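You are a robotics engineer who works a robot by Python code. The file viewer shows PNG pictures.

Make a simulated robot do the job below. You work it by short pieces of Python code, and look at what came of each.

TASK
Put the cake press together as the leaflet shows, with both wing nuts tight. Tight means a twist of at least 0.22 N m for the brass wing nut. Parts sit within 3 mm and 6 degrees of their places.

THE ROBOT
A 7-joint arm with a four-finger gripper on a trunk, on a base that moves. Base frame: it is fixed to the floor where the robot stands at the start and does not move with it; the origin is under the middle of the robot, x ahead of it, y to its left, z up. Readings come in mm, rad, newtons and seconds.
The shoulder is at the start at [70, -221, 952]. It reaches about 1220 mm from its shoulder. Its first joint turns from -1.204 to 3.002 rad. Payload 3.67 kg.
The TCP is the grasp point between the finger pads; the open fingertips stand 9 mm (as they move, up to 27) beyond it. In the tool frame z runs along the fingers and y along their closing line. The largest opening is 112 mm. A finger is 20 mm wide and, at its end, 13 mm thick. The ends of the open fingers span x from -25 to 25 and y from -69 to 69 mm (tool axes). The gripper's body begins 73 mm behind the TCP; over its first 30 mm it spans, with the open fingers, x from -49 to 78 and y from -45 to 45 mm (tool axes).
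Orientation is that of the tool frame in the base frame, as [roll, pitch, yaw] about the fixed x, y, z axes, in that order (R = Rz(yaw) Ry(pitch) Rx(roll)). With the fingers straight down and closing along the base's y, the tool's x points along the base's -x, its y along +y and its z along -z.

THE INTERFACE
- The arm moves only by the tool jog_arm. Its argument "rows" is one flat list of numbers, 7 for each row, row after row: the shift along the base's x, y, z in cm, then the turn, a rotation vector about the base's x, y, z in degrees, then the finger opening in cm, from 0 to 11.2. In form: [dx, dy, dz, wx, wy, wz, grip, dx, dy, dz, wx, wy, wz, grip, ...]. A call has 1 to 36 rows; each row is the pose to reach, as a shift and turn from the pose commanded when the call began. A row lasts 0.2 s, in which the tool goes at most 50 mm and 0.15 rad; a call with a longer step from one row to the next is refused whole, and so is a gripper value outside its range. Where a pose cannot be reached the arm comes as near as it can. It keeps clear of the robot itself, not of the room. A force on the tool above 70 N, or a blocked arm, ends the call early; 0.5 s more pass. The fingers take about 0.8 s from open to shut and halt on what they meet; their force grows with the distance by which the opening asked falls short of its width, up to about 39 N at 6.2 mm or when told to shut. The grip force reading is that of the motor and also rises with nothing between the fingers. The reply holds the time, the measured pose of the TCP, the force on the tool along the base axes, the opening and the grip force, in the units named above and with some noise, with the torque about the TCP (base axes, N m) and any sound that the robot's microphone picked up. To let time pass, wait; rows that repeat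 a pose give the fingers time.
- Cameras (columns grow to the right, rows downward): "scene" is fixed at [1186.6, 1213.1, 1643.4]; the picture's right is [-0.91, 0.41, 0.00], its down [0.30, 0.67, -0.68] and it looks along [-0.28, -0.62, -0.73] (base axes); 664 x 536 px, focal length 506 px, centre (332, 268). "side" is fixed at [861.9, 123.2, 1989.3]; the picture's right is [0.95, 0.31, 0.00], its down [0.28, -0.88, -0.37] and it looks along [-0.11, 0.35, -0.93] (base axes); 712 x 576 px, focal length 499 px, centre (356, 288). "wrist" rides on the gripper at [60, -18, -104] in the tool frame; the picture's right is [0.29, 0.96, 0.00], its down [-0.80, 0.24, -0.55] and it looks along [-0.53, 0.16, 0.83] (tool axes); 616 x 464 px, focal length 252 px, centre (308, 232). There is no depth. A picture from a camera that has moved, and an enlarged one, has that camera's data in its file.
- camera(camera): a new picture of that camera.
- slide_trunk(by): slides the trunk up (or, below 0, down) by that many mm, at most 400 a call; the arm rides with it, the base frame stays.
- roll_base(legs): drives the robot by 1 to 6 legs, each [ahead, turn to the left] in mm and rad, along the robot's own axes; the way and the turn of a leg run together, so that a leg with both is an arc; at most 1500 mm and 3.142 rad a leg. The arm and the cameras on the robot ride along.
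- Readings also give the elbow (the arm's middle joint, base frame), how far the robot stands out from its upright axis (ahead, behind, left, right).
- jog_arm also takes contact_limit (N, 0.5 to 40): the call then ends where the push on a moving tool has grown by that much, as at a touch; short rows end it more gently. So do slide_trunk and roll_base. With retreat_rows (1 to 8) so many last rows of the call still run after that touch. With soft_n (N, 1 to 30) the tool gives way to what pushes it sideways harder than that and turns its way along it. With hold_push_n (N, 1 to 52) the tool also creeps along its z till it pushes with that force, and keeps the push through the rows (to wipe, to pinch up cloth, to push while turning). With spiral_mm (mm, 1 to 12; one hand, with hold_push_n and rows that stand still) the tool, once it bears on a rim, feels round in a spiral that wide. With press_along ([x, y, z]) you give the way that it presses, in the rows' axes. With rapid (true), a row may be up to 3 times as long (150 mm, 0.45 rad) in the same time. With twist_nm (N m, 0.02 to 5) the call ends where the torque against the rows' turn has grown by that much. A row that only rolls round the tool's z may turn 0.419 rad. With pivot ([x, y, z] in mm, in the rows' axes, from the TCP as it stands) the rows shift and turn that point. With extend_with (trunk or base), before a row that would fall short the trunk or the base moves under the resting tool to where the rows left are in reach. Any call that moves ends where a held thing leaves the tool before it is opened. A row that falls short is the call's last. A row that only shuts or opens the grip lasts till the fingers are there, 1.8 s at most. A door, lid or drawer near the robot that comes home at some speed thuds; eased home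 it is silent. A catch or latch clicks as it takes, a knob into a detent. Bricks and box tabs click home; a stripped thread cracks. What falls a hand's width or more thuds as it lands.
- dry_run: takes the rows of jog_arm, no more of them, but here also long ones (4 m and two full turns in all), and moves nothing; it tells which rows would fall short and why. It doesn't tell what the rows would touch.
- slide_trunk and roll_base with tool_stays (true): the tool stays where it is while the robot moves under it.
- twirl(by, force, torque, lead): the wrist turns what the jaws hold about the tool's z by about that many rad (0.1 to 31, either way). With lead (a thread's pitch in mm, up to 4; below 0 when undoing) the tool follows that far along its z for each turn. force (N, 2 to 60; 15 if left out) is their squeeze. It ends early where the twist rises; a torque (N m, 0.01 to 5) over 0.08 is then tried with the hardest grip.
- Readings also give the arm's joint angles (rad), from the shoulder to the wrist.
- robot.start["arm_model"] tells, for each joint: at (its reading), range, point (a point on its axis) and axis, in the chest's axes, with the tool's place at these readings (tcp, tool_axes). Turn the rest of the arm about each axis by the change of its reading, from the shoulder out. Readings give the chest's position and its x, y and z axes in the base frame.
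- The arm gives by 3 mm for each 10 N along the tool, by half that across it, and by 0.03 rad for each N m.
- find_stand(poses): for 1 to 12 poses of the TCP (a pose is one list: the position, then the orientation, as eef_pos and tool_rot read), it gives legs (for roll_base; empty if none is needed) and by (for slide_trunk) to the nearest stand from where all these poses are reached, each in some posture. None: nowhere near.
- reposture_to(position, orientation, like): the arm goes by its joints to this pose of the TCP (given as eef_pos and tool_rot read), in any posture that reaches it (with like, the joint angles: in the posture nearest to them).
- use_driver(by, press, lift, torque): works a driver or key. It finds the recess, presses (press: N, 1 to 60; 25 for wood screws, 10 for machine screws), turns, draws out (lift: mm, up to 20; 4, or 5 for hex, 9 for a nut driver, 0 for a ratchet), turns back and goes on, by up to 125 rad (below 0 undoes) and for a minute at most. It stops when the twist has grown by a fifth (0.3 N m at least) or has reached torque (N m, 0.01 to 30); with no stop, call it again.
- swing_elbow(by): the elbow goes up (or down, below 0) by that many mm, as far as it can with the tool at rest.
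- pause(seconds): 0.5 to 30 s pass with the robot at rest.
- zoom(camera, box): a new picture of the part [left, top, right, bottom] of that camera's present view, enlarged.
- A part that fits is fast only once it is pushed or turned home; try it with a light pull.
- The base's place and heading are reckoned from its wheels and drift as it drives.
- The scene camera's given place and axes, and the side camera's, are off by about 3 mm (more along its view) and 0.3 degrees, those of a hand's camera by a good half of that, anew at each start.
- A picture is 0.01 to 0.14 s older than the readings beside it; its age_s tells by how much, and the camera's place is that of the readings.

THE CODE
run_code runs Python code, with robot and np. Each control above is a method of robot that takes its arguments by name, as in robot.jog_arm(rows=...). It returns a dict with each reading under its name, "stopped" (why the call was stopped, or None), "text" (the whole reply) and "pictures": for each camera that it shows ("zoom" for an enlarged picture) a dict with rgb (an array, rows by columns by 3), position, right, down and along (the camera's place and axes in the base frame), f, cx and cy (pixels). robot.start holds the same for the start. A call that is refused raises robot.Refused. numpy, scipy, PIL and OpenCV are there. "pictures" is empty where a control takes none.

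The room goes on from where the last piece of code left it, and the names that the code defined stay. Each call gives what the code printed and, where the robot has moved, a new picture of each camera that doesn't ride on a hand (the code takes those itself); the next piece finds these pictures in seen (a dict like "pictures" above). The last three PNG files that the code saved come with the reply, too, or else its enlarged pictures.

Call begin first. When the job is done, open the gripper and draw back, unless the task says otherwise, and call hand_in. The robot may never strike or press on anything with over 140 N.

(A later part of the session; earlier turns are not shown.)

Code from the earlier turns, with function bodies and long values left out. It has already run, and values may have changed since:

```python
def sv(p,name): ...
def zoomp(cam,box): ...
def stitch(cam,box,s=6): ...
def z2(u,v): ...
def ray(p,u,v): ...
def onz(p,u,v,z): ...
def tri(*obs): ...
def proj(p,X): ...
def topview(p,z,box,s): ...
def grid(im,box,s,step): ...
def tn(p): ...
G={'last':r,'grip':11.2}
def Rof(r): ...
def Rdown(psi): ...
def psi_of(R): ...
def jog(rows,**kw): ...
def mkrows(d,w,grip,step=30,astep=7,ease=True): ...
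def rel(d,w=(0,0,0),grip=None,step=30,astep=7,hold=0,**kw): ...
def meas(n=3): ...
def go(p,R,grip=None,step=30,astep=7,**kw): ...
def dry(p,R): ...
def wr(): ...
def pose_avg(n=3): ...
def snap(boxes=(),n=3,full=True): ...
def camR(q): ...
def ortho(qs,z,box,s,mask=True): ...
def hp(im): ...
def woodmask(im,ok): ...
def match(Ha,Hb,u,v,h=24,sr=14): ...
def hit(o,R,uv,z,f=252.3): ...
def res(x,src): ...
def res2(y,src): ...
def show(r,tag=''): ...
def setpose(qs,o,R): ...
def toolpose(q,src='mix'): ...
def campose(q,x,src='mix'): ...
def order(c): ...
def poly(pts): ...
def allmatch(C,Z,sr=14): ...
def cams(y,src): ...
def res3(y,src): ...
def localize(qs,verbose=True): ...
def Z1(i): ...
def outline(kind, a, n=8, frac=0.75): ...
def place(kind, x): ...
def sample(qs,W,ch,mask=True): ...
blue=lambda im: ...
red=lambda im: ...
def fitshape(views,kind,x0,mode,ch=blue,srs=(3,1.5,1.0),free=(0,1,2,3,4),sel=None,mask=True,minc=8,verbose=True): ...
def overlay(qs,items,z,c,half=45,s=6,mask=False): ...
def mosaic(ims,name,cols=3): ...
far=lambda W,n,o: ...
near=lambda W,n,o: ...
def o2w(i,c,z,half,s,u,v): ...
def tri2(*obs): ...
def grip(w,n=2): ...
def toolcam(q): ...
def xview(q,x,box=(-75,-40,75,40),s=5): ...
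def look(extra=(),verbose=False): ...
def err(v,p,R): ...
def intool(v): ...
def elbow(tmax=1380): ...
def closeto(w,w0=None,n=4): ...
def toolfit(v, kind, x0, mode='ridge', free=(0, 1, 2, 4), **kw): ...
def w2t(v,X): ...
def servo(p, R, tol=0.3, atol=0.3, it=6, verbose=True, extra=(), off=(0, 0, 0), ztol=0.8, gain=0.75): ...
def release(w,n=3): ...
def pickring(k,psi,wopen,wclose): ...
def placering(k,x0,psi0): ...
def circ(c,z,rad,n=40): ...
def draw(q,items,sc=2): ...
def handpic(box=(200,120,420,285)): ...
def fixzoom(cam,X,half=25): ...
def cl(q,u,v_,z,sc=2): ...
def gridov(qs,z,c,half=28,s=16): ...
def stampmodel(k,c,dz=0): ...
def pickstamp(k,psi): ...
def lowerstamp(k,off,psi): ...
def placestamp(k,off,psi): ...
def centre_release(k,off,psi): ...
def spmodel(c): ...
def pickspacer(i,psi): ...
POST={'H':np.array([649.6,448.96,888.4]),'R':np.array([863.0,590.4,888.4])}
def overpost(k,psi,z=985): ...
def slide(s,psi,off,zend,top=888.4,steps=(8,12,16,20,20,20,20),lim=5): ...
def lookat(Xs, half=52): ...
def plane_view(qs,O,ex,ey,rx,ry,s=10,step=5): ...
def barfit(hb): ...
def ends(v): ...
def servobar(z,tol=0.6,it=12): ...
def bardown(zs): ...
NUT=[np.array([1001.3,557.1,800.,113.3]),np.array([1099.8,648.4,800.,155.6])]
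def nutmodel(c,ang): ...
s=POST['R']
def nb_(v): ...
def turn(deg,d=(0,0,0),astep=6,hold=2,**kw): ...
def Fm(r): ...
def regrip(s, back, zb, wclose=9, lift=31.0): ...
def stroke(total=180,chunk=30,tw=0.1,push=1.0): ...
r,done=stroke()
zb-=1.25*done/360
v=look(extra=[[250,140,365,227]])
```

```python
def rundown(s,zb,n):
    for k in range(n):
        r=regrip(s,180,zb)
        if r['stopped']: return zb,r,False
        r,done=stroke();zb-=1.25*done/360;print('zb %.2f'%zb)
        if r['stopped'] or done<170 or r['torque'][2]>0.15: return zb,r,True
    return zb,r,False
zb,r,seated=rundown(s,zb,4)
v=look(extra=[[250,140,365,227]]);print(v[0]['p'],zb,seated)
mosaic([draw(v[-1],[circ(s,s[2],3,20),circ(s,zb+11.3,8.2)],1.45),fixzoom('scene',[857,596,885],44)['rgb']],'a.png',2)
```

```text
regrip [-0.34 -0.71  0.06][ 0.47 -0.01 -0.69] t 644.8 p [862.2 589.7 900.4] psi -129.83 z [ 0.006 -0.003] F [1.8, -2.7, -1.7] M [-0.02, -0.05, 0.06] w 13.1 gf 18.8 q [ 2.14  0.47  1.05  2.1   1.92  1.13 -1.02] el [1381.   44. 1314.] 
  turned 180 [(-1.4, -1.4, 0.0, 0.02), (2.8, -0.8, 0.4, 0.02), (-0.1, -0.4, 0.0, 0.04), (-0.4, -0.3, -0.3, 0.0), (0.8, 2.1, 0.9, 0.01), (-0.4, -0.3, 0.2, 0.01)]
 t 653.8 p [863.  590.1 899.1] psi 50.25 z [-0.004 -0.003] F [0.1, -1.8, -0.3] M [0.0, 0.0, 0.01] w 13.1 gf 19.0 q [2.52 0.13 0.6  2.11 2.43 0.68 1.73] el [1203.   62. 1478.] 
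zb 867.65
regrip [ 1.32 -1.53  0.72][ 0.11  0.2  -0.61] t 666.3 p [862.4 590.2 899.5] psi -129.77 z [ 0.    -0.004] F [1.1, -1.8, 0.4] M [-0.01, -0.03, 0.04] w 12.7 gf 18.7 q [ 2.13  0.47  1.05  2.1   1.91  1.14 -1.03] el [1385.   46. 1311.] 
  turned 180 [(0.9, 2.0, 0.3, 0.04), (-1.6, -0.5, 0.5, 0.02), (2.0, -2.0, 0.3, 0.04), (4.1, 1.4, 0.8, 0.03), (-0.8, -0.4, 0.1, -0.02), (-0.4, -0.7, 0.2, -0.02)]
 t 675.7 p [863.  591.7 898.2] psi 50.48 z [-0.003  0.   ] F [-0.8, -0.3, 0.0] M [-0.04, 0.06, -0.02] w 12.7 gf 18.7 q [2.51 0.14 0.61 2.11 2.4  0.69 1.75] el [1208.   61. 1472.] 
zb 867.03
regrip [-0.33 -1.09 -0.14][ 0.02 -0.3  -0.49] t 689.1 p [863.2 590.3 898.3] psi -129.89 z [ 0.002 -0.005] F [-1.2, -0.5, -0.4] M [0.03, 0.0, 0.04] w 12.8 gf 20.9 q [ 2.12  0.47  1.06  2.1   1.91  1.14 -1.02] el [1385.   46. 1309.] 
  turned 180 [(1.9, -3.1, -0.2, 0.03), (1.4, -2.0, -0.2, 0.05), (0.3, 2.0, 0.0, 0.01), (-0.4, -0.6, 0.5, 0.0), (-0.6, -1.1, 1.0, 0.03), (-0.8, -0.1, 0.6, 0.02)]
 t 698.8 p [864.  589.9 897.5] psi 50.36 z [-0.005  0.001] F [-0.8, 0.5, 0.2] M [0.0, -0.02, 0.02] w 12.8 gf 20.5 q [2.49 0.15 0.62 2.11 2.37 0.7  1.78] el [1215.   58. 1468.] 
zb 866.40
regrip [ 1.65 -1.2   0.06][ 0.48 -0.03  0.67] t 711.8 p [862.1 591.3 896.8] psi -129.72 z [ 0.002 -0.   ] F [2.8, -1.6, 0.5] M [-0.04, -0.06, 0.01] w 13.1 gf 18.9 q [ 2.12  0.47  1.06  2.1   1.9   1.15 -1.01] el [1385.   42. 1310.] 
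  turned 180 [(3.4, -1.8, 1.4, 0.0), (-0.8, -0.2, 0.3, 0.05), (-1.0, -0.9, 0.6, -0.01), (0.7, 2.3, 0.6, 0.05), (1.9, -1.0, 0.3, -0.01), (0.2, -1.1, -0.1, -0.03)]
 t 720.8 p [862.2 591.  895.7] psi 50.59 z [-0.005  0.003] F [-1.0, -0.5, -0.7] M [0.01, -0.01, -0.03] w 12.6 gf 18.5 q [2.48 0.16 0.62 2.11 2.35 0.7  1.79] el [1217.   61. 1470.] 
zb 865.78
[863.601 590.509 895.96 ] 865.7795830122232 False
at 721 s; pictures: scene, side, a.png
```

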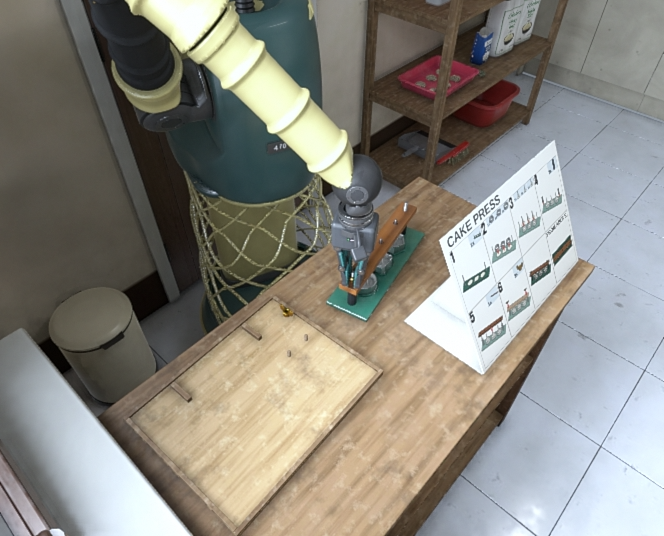

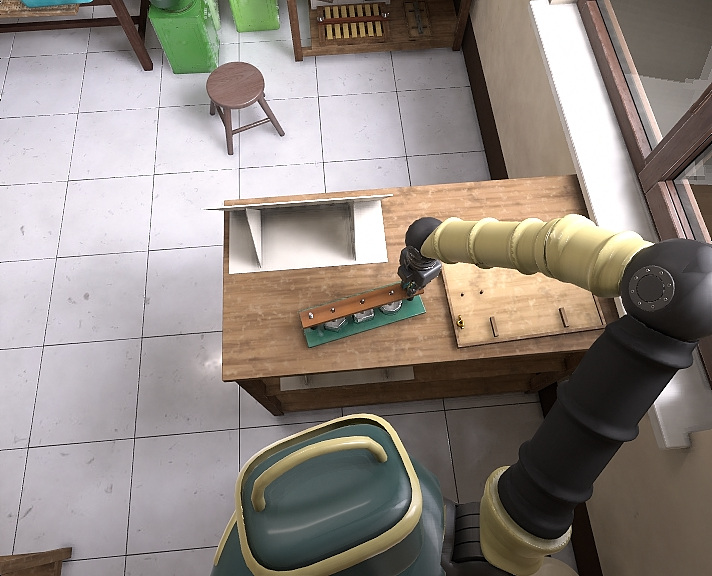

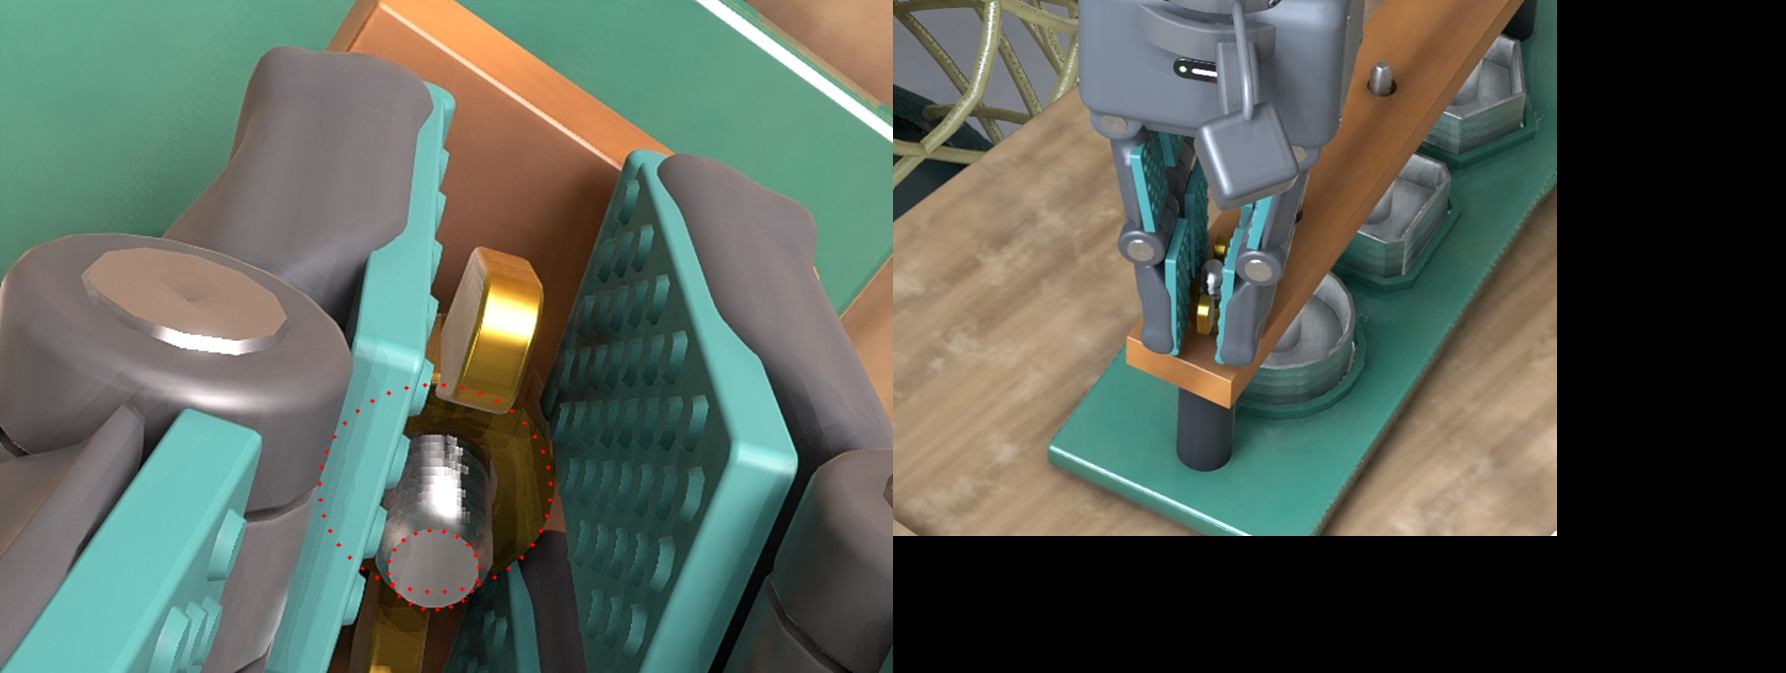

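```python
def stroke(total=180,chunk=30,tw=0.1,push=1.0,astep=3):
    r=G['last'];p0=psi_of(Rof(r));log=[]
    for i in range(int(round(total/chunk))):
        F=Fm(r);d=np.r_[np.clip(F[:2]*0.1,-.8,.8),np.clip((F[2]-push)*0.2,-.6,.6)-1.25*chunk/360]
        r=turn(chunk,d,astep=astep,twist_nm=tw);log.append((*Fm(r).round(1),r['torque'][2]))
        if r['stopped'] or np.linalg.norm(Fm(r))>14 or r['torque'][2]>0.15: break
    done=(p0-psi_of(Rof(r))+20)%360-20
    print('  turned %.0f'%done,[tuple(map(float,l)) for l in log]);show(r)
    return r,done
zb,r,seated=rundown(s,zb,3)
print(r['text'])
v=look(extra=[[250,140,365,227]]);print(v[0]['p'],zb,seated)
mosaic([draw(v[-1],[circ(s,s[2],3,20),circ(s,zb+11.3,8.2)],1.45),fixzoom('scene',[857,596,885],44)['rgb']],'a.png',2)
```

```text
regrip [-0.72  1.04  0.04][-0.1  -0.58 -0.04] t 735.3 p [863.7 590.5 896.3] psi -129.66 z [-0.     0.007] F [-1.3, 3.2, 0.0] M [0.02, 0.01, 0.03] w 13.1 gf 22.1 q [ 2.11  0.48  1.06  2.11  1.88  1.14 -1.01] el [1387.   44. 1308.] 
  turned 180 [(2.5, -1.5, 0.4, 0.0), (-1.6, -0.1, 1.0, 0.01), (-1.0, -1.0, 0.1, 0.04), (-3.9, 0.8, 0.4, 0.07), (-0.8, -0.4, 0.5, 0.02), (1.3, -1.8, 1.7, -0.02)]
 t 750.4 p [862.5 592.4 895.7] psi 50.42 z [-0.002 -0.002] F [1.6, -2.1, 1.7] M [-0.02, -0.02, -0.02] w 13.0 gf 21.4 q [2.47 0.17 0.64 2.1  2.34 0.72 1.8 ] el [1228.   55. 1461.] 
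zb 865.15
regrip [ 1.1  -0.92  0.55][-0.22 -0.47 -0.26] t 762.4 p [863.7 590.9 895.7] psi -129.43 z [ 0.002 -0.   ] F [2.3, -2.4, 1.3] M [-0.01, -0.02, 0.03] w 12.8 gf 20.8 q [ 2.11  0.48  1.07  2.1   1.89  1.15 -1.02] el [1391.   45. 1304.] 
  turned 180 [(0.8, 2.6, -0.4, 0.06), (2.0, -1.6, 1.1, 0.01), (-1.6, -0.5, 0.7, 0.07), (-0.3, -0.6, 0.4, 0.04), (-0.9, 0.2, 1.1, 0.1), (2.9, -1.0, 1.0, 0.05)]
 t 779.4 p [863.9 590.8 895.5] psi 50.76 z [-0.002 -0.005] F [2.6, -1.7, 1.1] M [-0.03, -0.03, 0.05] w 12.8 gf 20.8 q [2.47 0.18 0.65 2.1  2.33 0.73 1.81] el [1231.   55. 1458.] 
zb 864.53
regrip [0.52 1.44 0.31][-0.24 -0.15 -0.17] t 792.4 p [862.7 590.4 895.2] psi -129.37 z [0.001 0.003] F [1.3, 2.7, 1.2] M [0.01, 0.01, 0.1] w 13.0 gf 19.9 q [ 2.1   0.48  1.08  2.11  1.88  1.15 -1.01] el [1388.   40. 1303.] 
  turned 8 [(-0.6, -1.1, 0.5, -0.07)]
 t 793.9 p [862.6 590.4 895.1] psi -136.88 z [0.    0.004] F [-0.6, -1.1, 0.5] M [0.07, 0.03, -0.07] w 13.0 gf 19.7 q [ 2.12  0.48  1.06  2.11  1.89  1.14 -0.88] el [1386.   40. 1308.] STOP:stopped in row 3: the torque grew by the amount asked; the commanded pose is now the measured one
zb 864.50
time_s: 793.9
eef_pos: [862.6, 590.4, 895.1]
tool_rot: [3.139, 0.003, -2.389]
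ft_force: [-0.6, -1.1, 0.5]
torque: [0.07, 0.03, -0.07]
grip_width: 13.0
gripper_force: 19.7
joint angles: [2.117, 0.475, 1.061, 2.108, 1.89, 1.141, -0.885]
elbow: [1294.4, 497.8, 1308.5]
joints allow a turn about the tool's z of: [4.538, -2.094]
trunk travel left (down, up): [-522.0, 318.0]
robot x, y, heading: [866.8, 8.0, 1.57]
stands out: [630.0, 280.0, 300.0, 520.0]
chest position: [863.7, 10.1, 1074.4]
chest axes: [[0.0019, 1.0, -0.0002], [-1.0, 0.0019, 0.0003], [0.0003, 0.0002, 1.0]]
stopped in row 3: the torque grew by the amount asked; the commanded pose is now the measured one
[862.939 590.719 895.389] 864.5044792429942 True
at 794 s; pictures: scene, side, a.png
```

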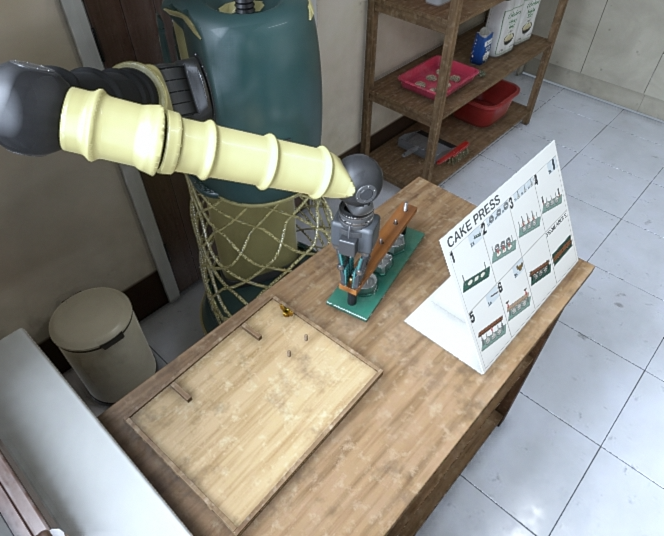

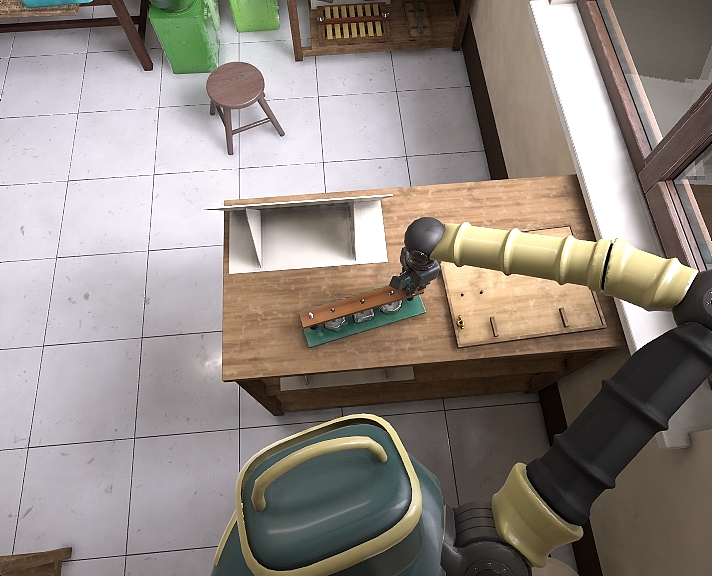

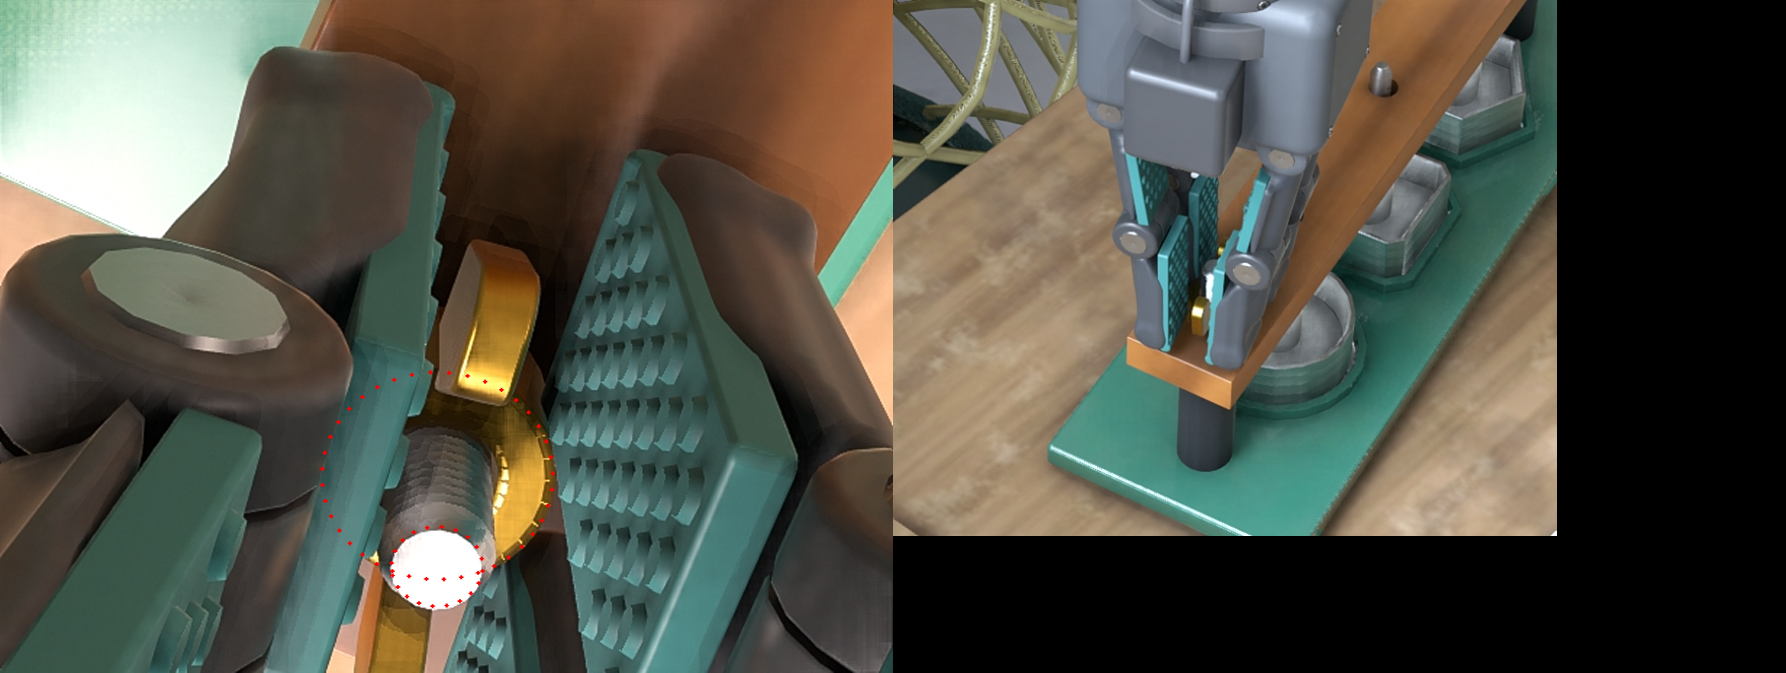

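```python
def tq(n=4):
    ms=[];fs=[]
    for i in range(n):
        r=jog([[0]*6+[G['grip']]]);ms.append(r['torque'][2]);fs.append(r['ft_force'])
    return np.mean(ms),np.mean(fs,0)
def tighten(target=0.33,maxdeg=120,step=3):
    p0=psi_of(Rof(G['last']));m,F=tq();print('start %.3f'%m,F.round(1));cmd=0
    while cmd<maxdeg:
        st=step*2 if m<0.15 else step
        d=np.r_[np.clip(F[:2]*0.08,-.5,.5),np.clip((F[2]-1)*0.15,-.4,.4)]
        r=turn(st,d,astep=1,hold=0,twist_nm=0.3);cmd+=st;m0=r['torque'][2]
        m,F=tq();a=(p0-psi_of(Rof(G['last']))+20)%360-20
        print('cmd %d got %.1f  M %.2f avg %.3f'%(cmd,a,m0,m),F.round(1),'w',G['last']['grip_width'],r['stopped'] or '')
        if m>target or r['stopped'] or np.linalg.norm(F)>14: break
    return m
r=closeto(5,n=2);show(r)
m=tighten(maxdeg=60)
v=look(extra=[[250,140,365,227]]);print(v[0]['p'])
mosaic([draw(v[-1],[circ(s,s[2],3,20),circ(s,zb+11.3,8.2)],1.45),fixzoom('scene',[800,556,850],65)['rgb']],'a.png',2)
```

```text
t 795.1 p [862.6 590.4 895.1] psi -136.71 z [-0.002  0.002] F [-0.4, -1.7, -0.1] M [0.0, 0.03, 0.08] w 13.0 gf 39.0 q [ 2.12  0.48  1.06  2.11  1.89  1.14 -0.89] el [1388.   42. 1305.] 
start 0.053 [-1.4 -0.2  0.8]
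cmd 6 got 5.8  M 0.15 avg 0.075 [-1.  -0.6  0.3] w 13.0 
cmd 12 got 12.0  M 0.17 avg 0.092 [1.4 2.8 0.4] w 13.0 
cmd 18 got 17.8  M 0.22 avg 0.122 [1.5 2.8 0.4] w 13.0 
cmd 24 got 24.1  M 0.18 avg 0.110 [-1.6 -1.3  0.9] w 13.0 
cmd 30 got 30.1  M 0.17 avg 0.125 [1.  2.6 0.7] w 13.0 
cmd 36 got 36.1  M 0.23 avg 0.130 [-2.  -0.6  0.5] w 13.0 
cmd 42 got 41.9  M 0.12 avg 0.098 [-1.5 -1.9 -4.1] w 13.0 
cmd 48 got 47.9  M 0.26 avg 0.105 [-1.3 -1.6 -0. ] w 13.0 
cmd 54 got 53.8  M 0.25 avg 0.152 [ 1.6 -1.8  0.8] w 13.0 
cmd 57 got 56.8  M 0.31 avg 0.130 [-1.4 -0.8  0.8] w 13.0 
cmd 63 got 62.9  M 0.35 avg 0.152 [0.8 2.7 0.2] w 12.9 
[863.102 590.792 895.384]
at 832 s; pictures: scene, side, a.png
```

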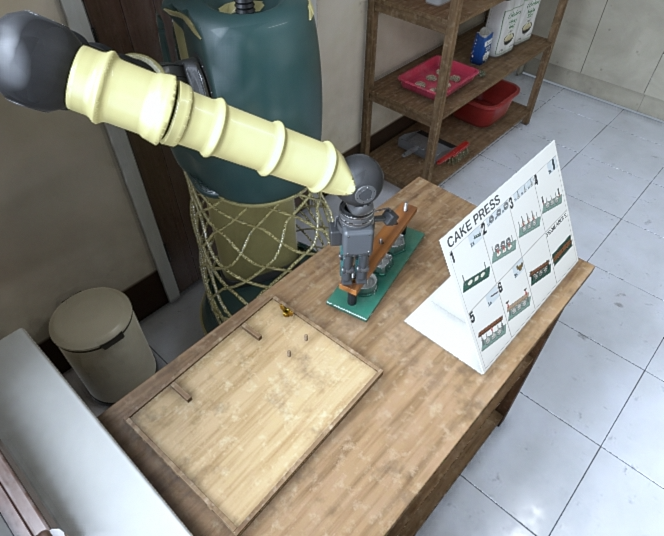

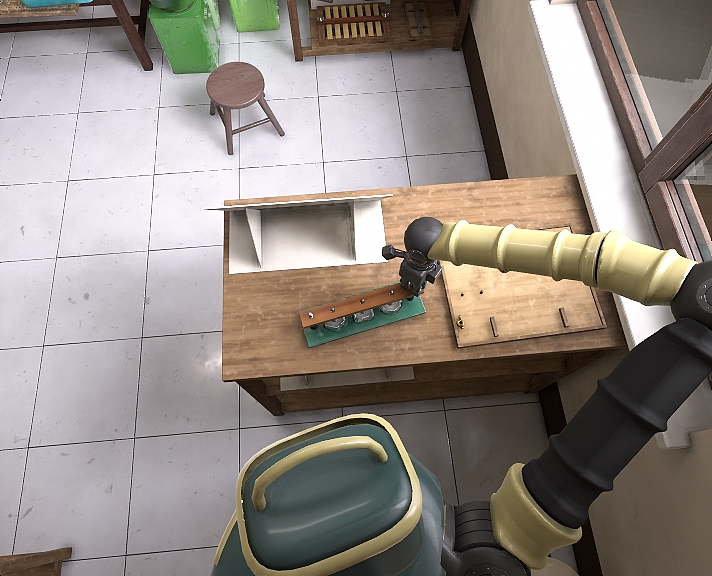

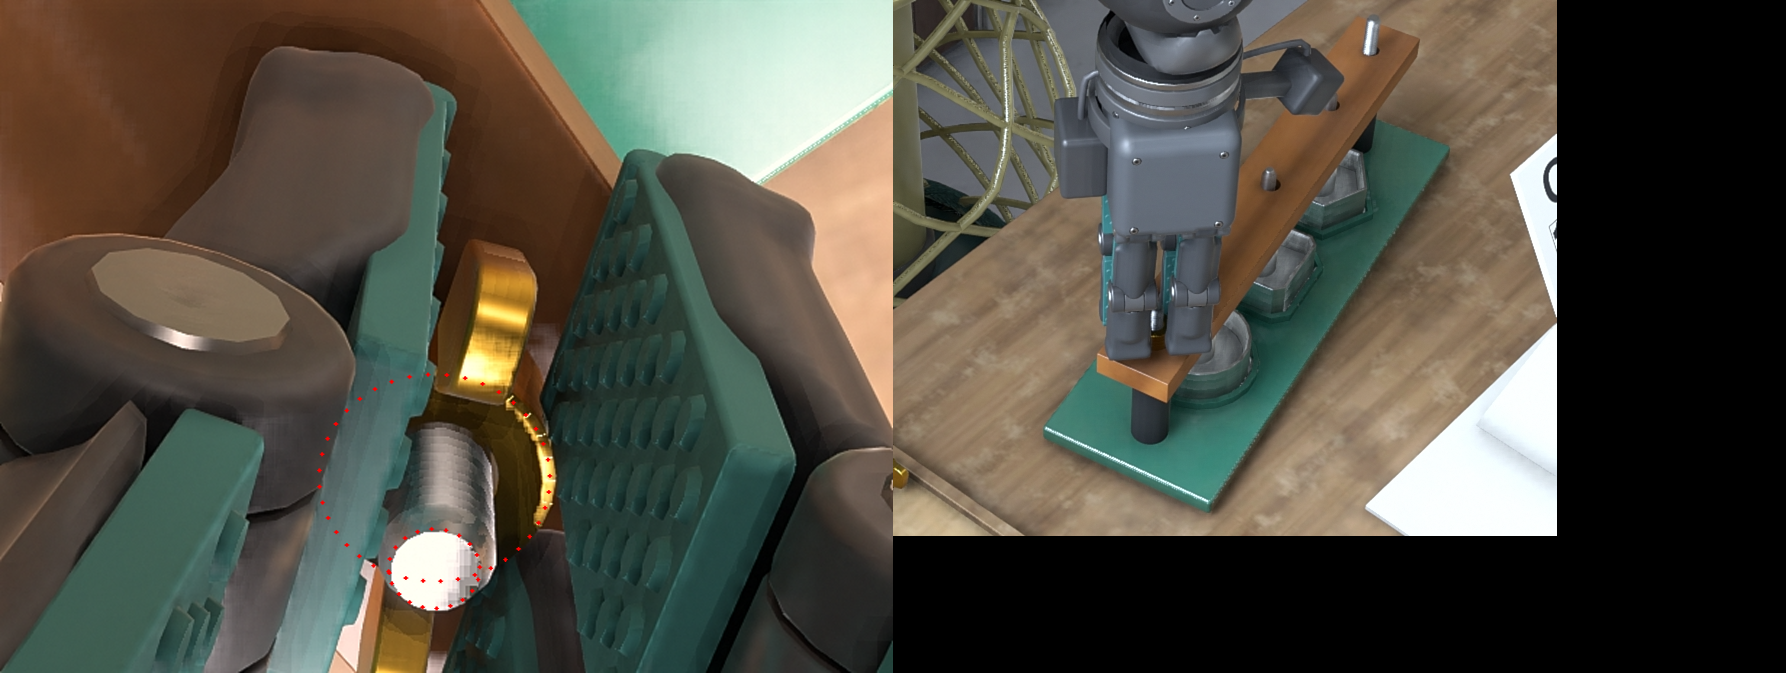

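```python
def wingangle():
    # wing direction in the hand frame from a close picture
    q=handpic((250,140,365,227));return q
def wrench(T_,maxdeg=20,astep=0.6):
    r=closeto(12,n=2);r=release(19,n=1);r=closeto(5,n=3)
    m,F=tq(3);p0=psi_of(Rof(G['last']));q0=handpic((250,140,365,227))
    print('unloaded %.3f'%m,F.round(1))
    r=turn(maxdeg,astep=astep,hold=0,twist_nm=T_);show(r)
    print('turned %.1f'%((p0-psi_of(Rof(r))+20)%360-20),[jog([[0]*6+[G['grip']]])['torque'][2] for i in range(4)])
    return r,q0,handpic((250,140,365,227))
r,q0,q1=wrench(0.32)
mosaic([q0['rgb'],q1['rgb']],'a.png',2)
```

```text
unloaded 0.097 [0.4 2.6 0.8]
 t 847.7 p [862.9 589.6 895.5] psi 140.49 z [ 0.006 -0.   ] F [-0.8, 0.3, 0.6] M [0.04, 0.0, 0.27] w 12.0 gf 29.7 q [2.26 0.38 0.89 2.1  2.02 0.98 0.48] el [1339.   46. 1369.] 
turned 20.1 [0.24, 0.12, 0.13, 0.15]
at 849 s; pictures: scene, side, a.png
```

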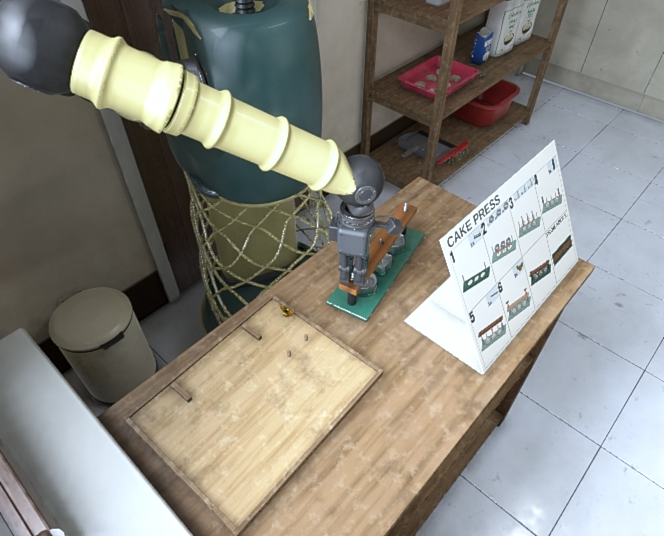

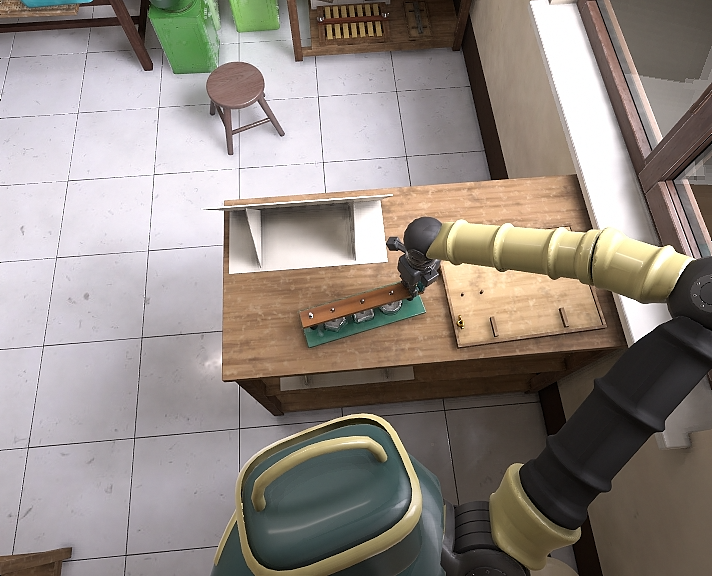

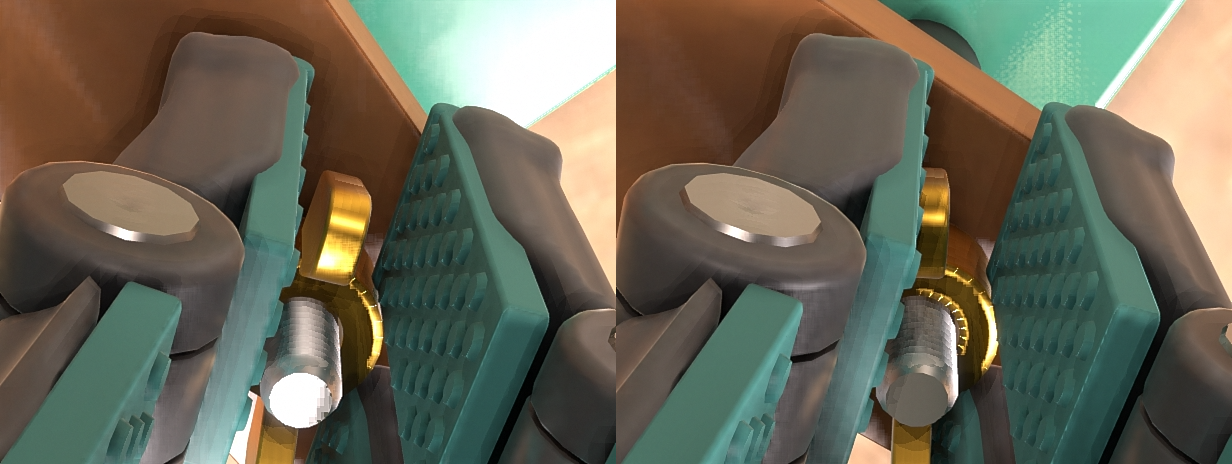

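```python
def tighten(target=0.39,maxdeg=60,step=4):
    p0=psi_of(Rof(G['last']));m,F=tq(2);print('start %.3f'%m,F.round(1));cmd=0;hist=[]
    while cmd<maxdeg:
        d=np.r_[np.clip(F[:2]*0.06,-.5,.5),np.clip((F[2]-1)*0.1,-.3,.3)]
        r=turn(step,d,astep=1,hold=0,twist_nm=0.4);cmd+=step;m0=r['torque'][2];hist.append(m0)
        rs=[jog([[0]*6+[G['grip']]]) for i in range(2)];F=np.mean([x['ft_force'] for x in rs],0)
        a=(p0-psi_of(Rof(G['last']))+20)%360-20
        print('cmd %d got %.1f  M %.2f then'%(cmd,a,m0),[x['torque'][2] for x in rs],F.round(1),'w',G['last']['grip_width'],G['last']['gripper_force'],r['stopped'] or '')
        if (len(hist)>1 and np.mean(hist[-2:])>target) or m0>target+.05 or r['stopped'] or np.linalg.norm(F)>14: break
    return hist
r=closeto(0,n=1);show(r)
h=tighten(maxdeg=36)
v=look(extra=[[250,140,365,227]]);print(v[0]['p'])
mosaic([draw(v[-1],[circ(s,s[2],3,20),circ(s,zb+11.3,8.2)],1.45),fixzoom('scene',[800,556,850],65)['rgb']],'a.png',2)
```

```text
t 849.6 p [862.9 589.5 895.5] psi 140.20 z [ 0.009 -0.   ] F [-1.0, -1.6, 0.2] M [0.03, -0.09, 0.08] w 12.0 gf 29.6 q [2.26 0.38 0.89 2.1  2.02 0.98 0.48] el [1337.   46. 1372.] 
start 0.115 [-1.6 -1.8  0.2]
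cmd 4 got 3.7  M 0.30 then [0.19, 0.15] [1.3 2.7 0.2] w 12.0 30.1 
cmd 8 got 7.9  M 0.34 then [0.21, 0.17] [5.4 1.8 0.1] w 12.1 30.0 
cmd 12 got 11.6  M 0.42 then [0.24, 0.17] [ 1.6  3.1 -0.7] w 12.1 29.7 
cmd 16 got 15.8  M 0.39 then [0.25, 0.2] [-1.3 -0.4  0.4] w 12.1 30.2 
[863.136 590.815 894.862]
at 859 s; pictures: scene, side, a.png
```

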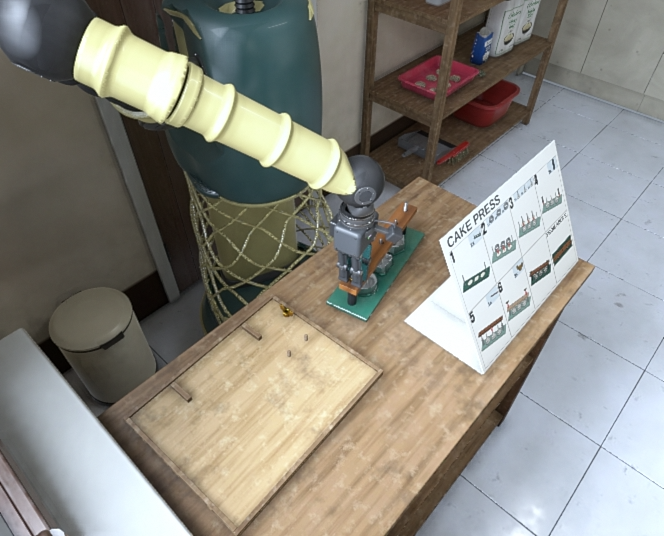

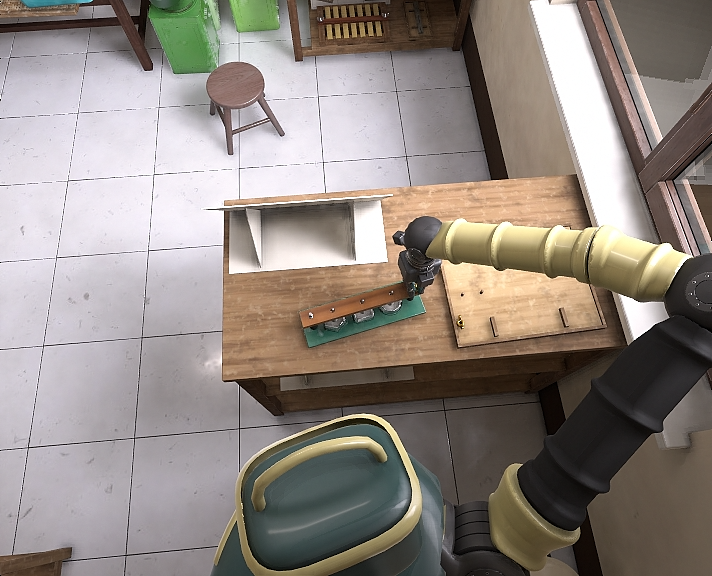

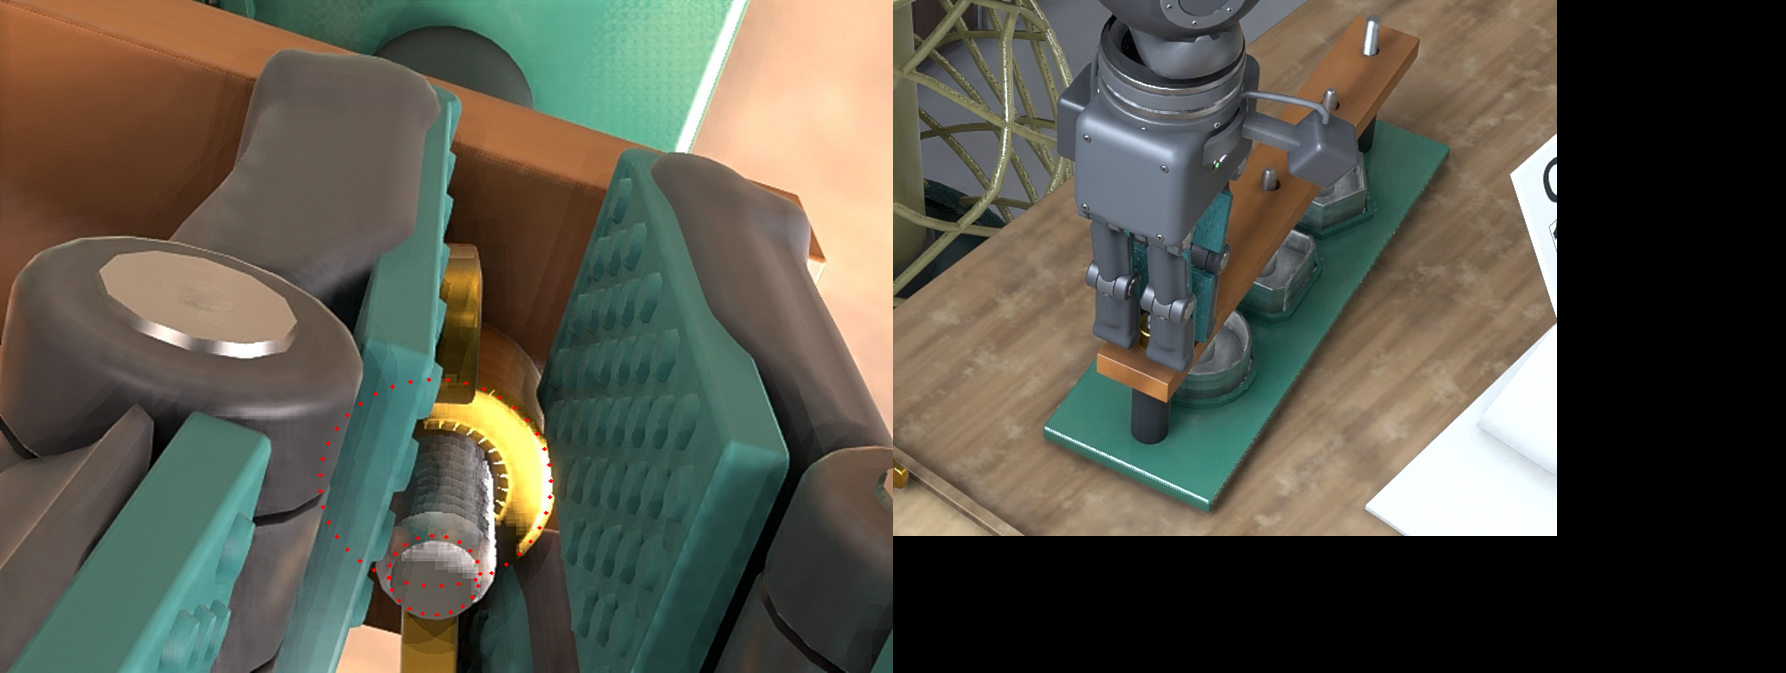

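```python
p0=psi_of(Rof(G['last']))
for i in range(3):
    r=turn(2.4,astep=0.12,hold=0,twist_nm=0.45);print('%.1f'%(p0-psi_of(Rof(r))),r['torque'],r['ft_force'],r['stopped'])
    if r['stopped']: break
print([jog([[0]*6+[G['grip']]])['torque'][2] for i in range(5)])
r=closeto(12,n=2);r=release(40);show(r)
r=rel([0,0,35],step=6);show(r)
v=lookat([POST['R'],POST['H']])
mosaic([overlay(v,[circ(s,888.4,3,20),circ(s,875.5,8.2)],875.5,s,half=28,s=11),fixzoom('scene',[857,596,870],44)['rgb']],'a.png',2)
```

```text
2.1 [0.01, 0.03, 0.27] [-1.9, -0.7, -1.1] None
4.4 [0.01, -0.04, 0.25] [-1.4, -0.8, -0.1] None
6.7 [0.01, -0.02, 0.2] [-1.5, -0.4, 0.7] None
[0.27, 0.23, 0.18, 0.15, 0.15]
 t 877.1 p [862.9 590.  895.3] psi 117.00 z [ 0.    -0.004] F [0.5, 0.5, -0.8] M [-0.01, 0.02, 0.01] w 39.7 gf 0.0 q [2.31 0.35 0.84 2.1  2.07 0.92 0.85] el [1321.   50. 1390.] 
 t 879.2 p [863.3 591.7 929. ] psi 117.00 z [ 0.    -0.004] F [-0.5, -0.7, 0.4] M [-0.01, 0.01, -0.02] w 39.7 gf 0.0 q [2.34 0.37 0.87 2.09 2.12 0.98 0.82] el [1323.   68. 1402.] 
loc n 36 d [ 0.14 -0.72 -0.14 -0.01 -0.02 -0.96] res 0.04
at 879 s; pictures: scene, side, a.png
```

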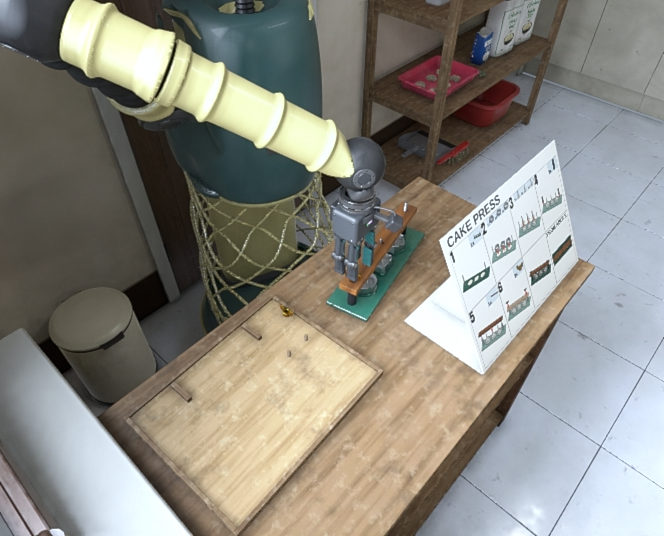

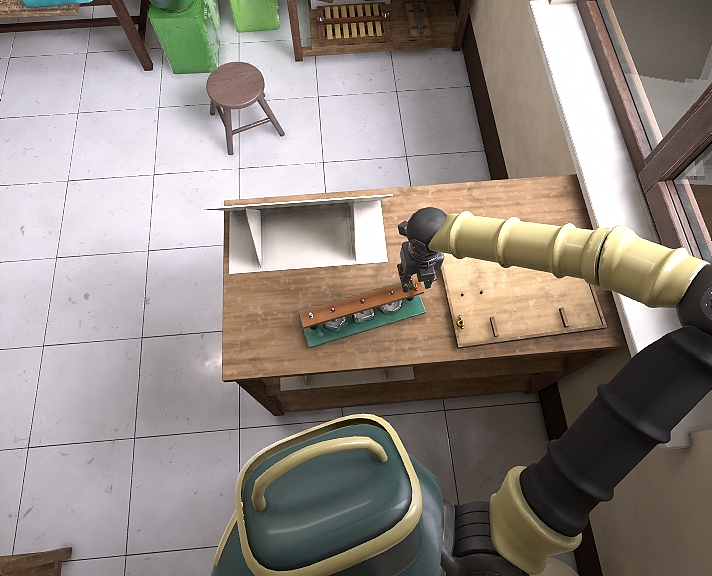

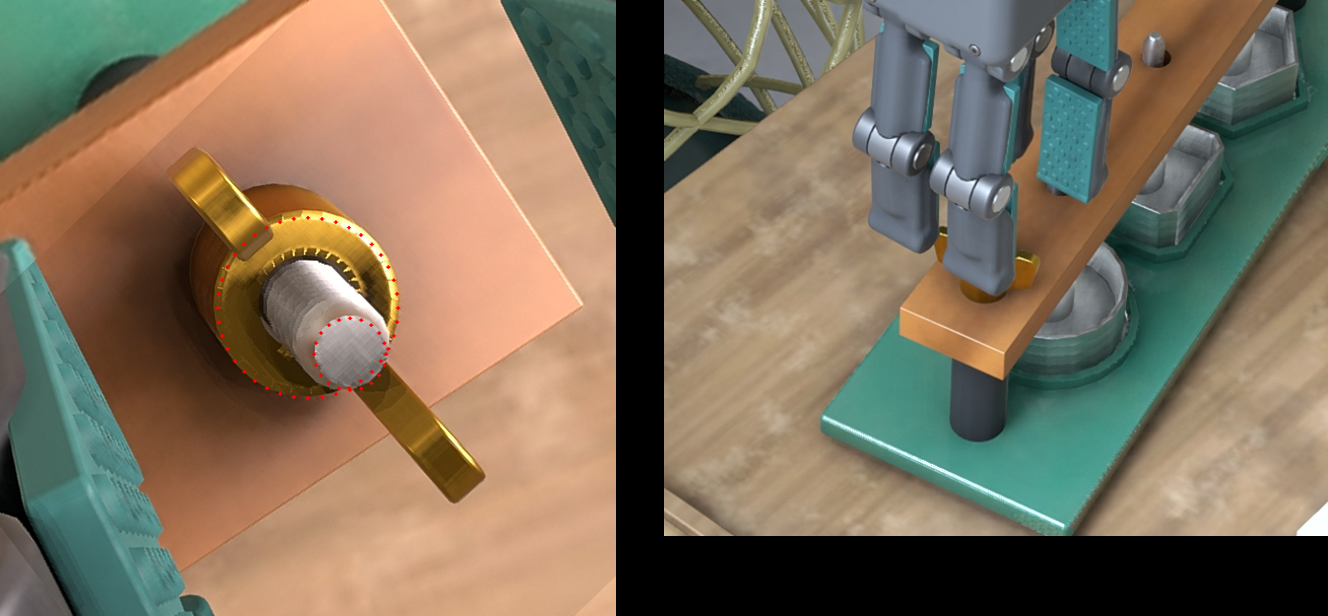

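```python
c=NUT[0].copy();psi=c[3]
r=rel([0,0,15]);
r=go([c[0],c[1],945],psi,grip=30);show(r);elbow()
r=go([c[0],c[1],860],psi);show(r)
v=servo([c[0],c[1],845],psi,tol=.7,atol=.3,it=4,off=(0,.3,0),extra=[[250,125,365,212]])
im1=draw(v[-1],nutmodel(c,c[3]),1.45)
v=servo([c[0],c[1],825.2],psi,tol=.5,atol=.3,it=8,off=(0,.3,0),ztol=.6,extra=[[250,140,365,227]])
show(G['last'])
mosaic([im1,draw(v[-1],nutmodel(c,c[3]),1.45)],'a.png',2)
sv(fixzoom('scene',[c[0]-7,c[1]+12,815],44),'b.png')
```

```text
t 881.8 p [1001.1  555.6  945.8] psi 113.50 z [-0.004  0.001] F [0.4, 0.2, 0.1] M [-0.01, 0.04, 0.03] w 29.3 gf 0.1 q [2.48 0.64 0.73 2.26 2.05 1.03 0.77] el [1410.  197. 1398.] 
elbow [1410.  197. 1398.] [1312.  190. 1486.] None
 t 884.4 p [1000.9  557.8  862.1] psi 112.99 z [ 0.002 -0.001] F [0.0, 0.0, -0.4] M [0.03, 0.01, -0.01] w 29.3 gf 0.0 q [2.54 0.33 0.42 2.28 2.17 0.62 0.66] el [1296.  121. 1464.] 
  servo [ -0.32  -1.34 -16.67] [0.1  0.06 0.31]
  servo [-1.11 -0.89  0.16] [0.09 0.11 0.31]
  servo [-0.22 -0.37  0.07] [ 0.09  0.12 -0.18]
  servo [ -0.22  -0.37 -19.73] [ 0.09  0.12 -0.18]
  servo [0.15 1.17 1.53] [ 0.09  0.08 -0.21]
  servo [ 0.38 -0.76  0.33] [ 0.05  0.11 -0.2 ]
  servo [-0.29 -0.18 -0.77] [-0.04 -0.23  0.1 ]
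  servo [-0.21 -0.13 -0.8 ] [ 0.02 -0.2   0.1 ]
  servo [-0.97  0.19 -0.1 ] [-0.03 -0.27  0.16]
  servo [0.44 0.   0.  ] [-0.22  0.51  0.1 ]
  servo [1.06 0.3  1.25] [0.17 0.21 0.08]
  servo [ 0.38  0.25 -0.31] [-0.09 -0.32  0.05]
 t 896.9 p [1001.6  556.   825.6] psi 113.27 z [-0.006  0.002] F [0.8, 0.6, 0.3] M [0.02, 0.02, -0.03] w 29.3 gf 0.1 q [2.48 0.29 0.38 2.28 2.12 0.52 0.7 ] el [1285.   91. 1450.]
at 897 s; pictures: scene, side, a.png, b.png
```

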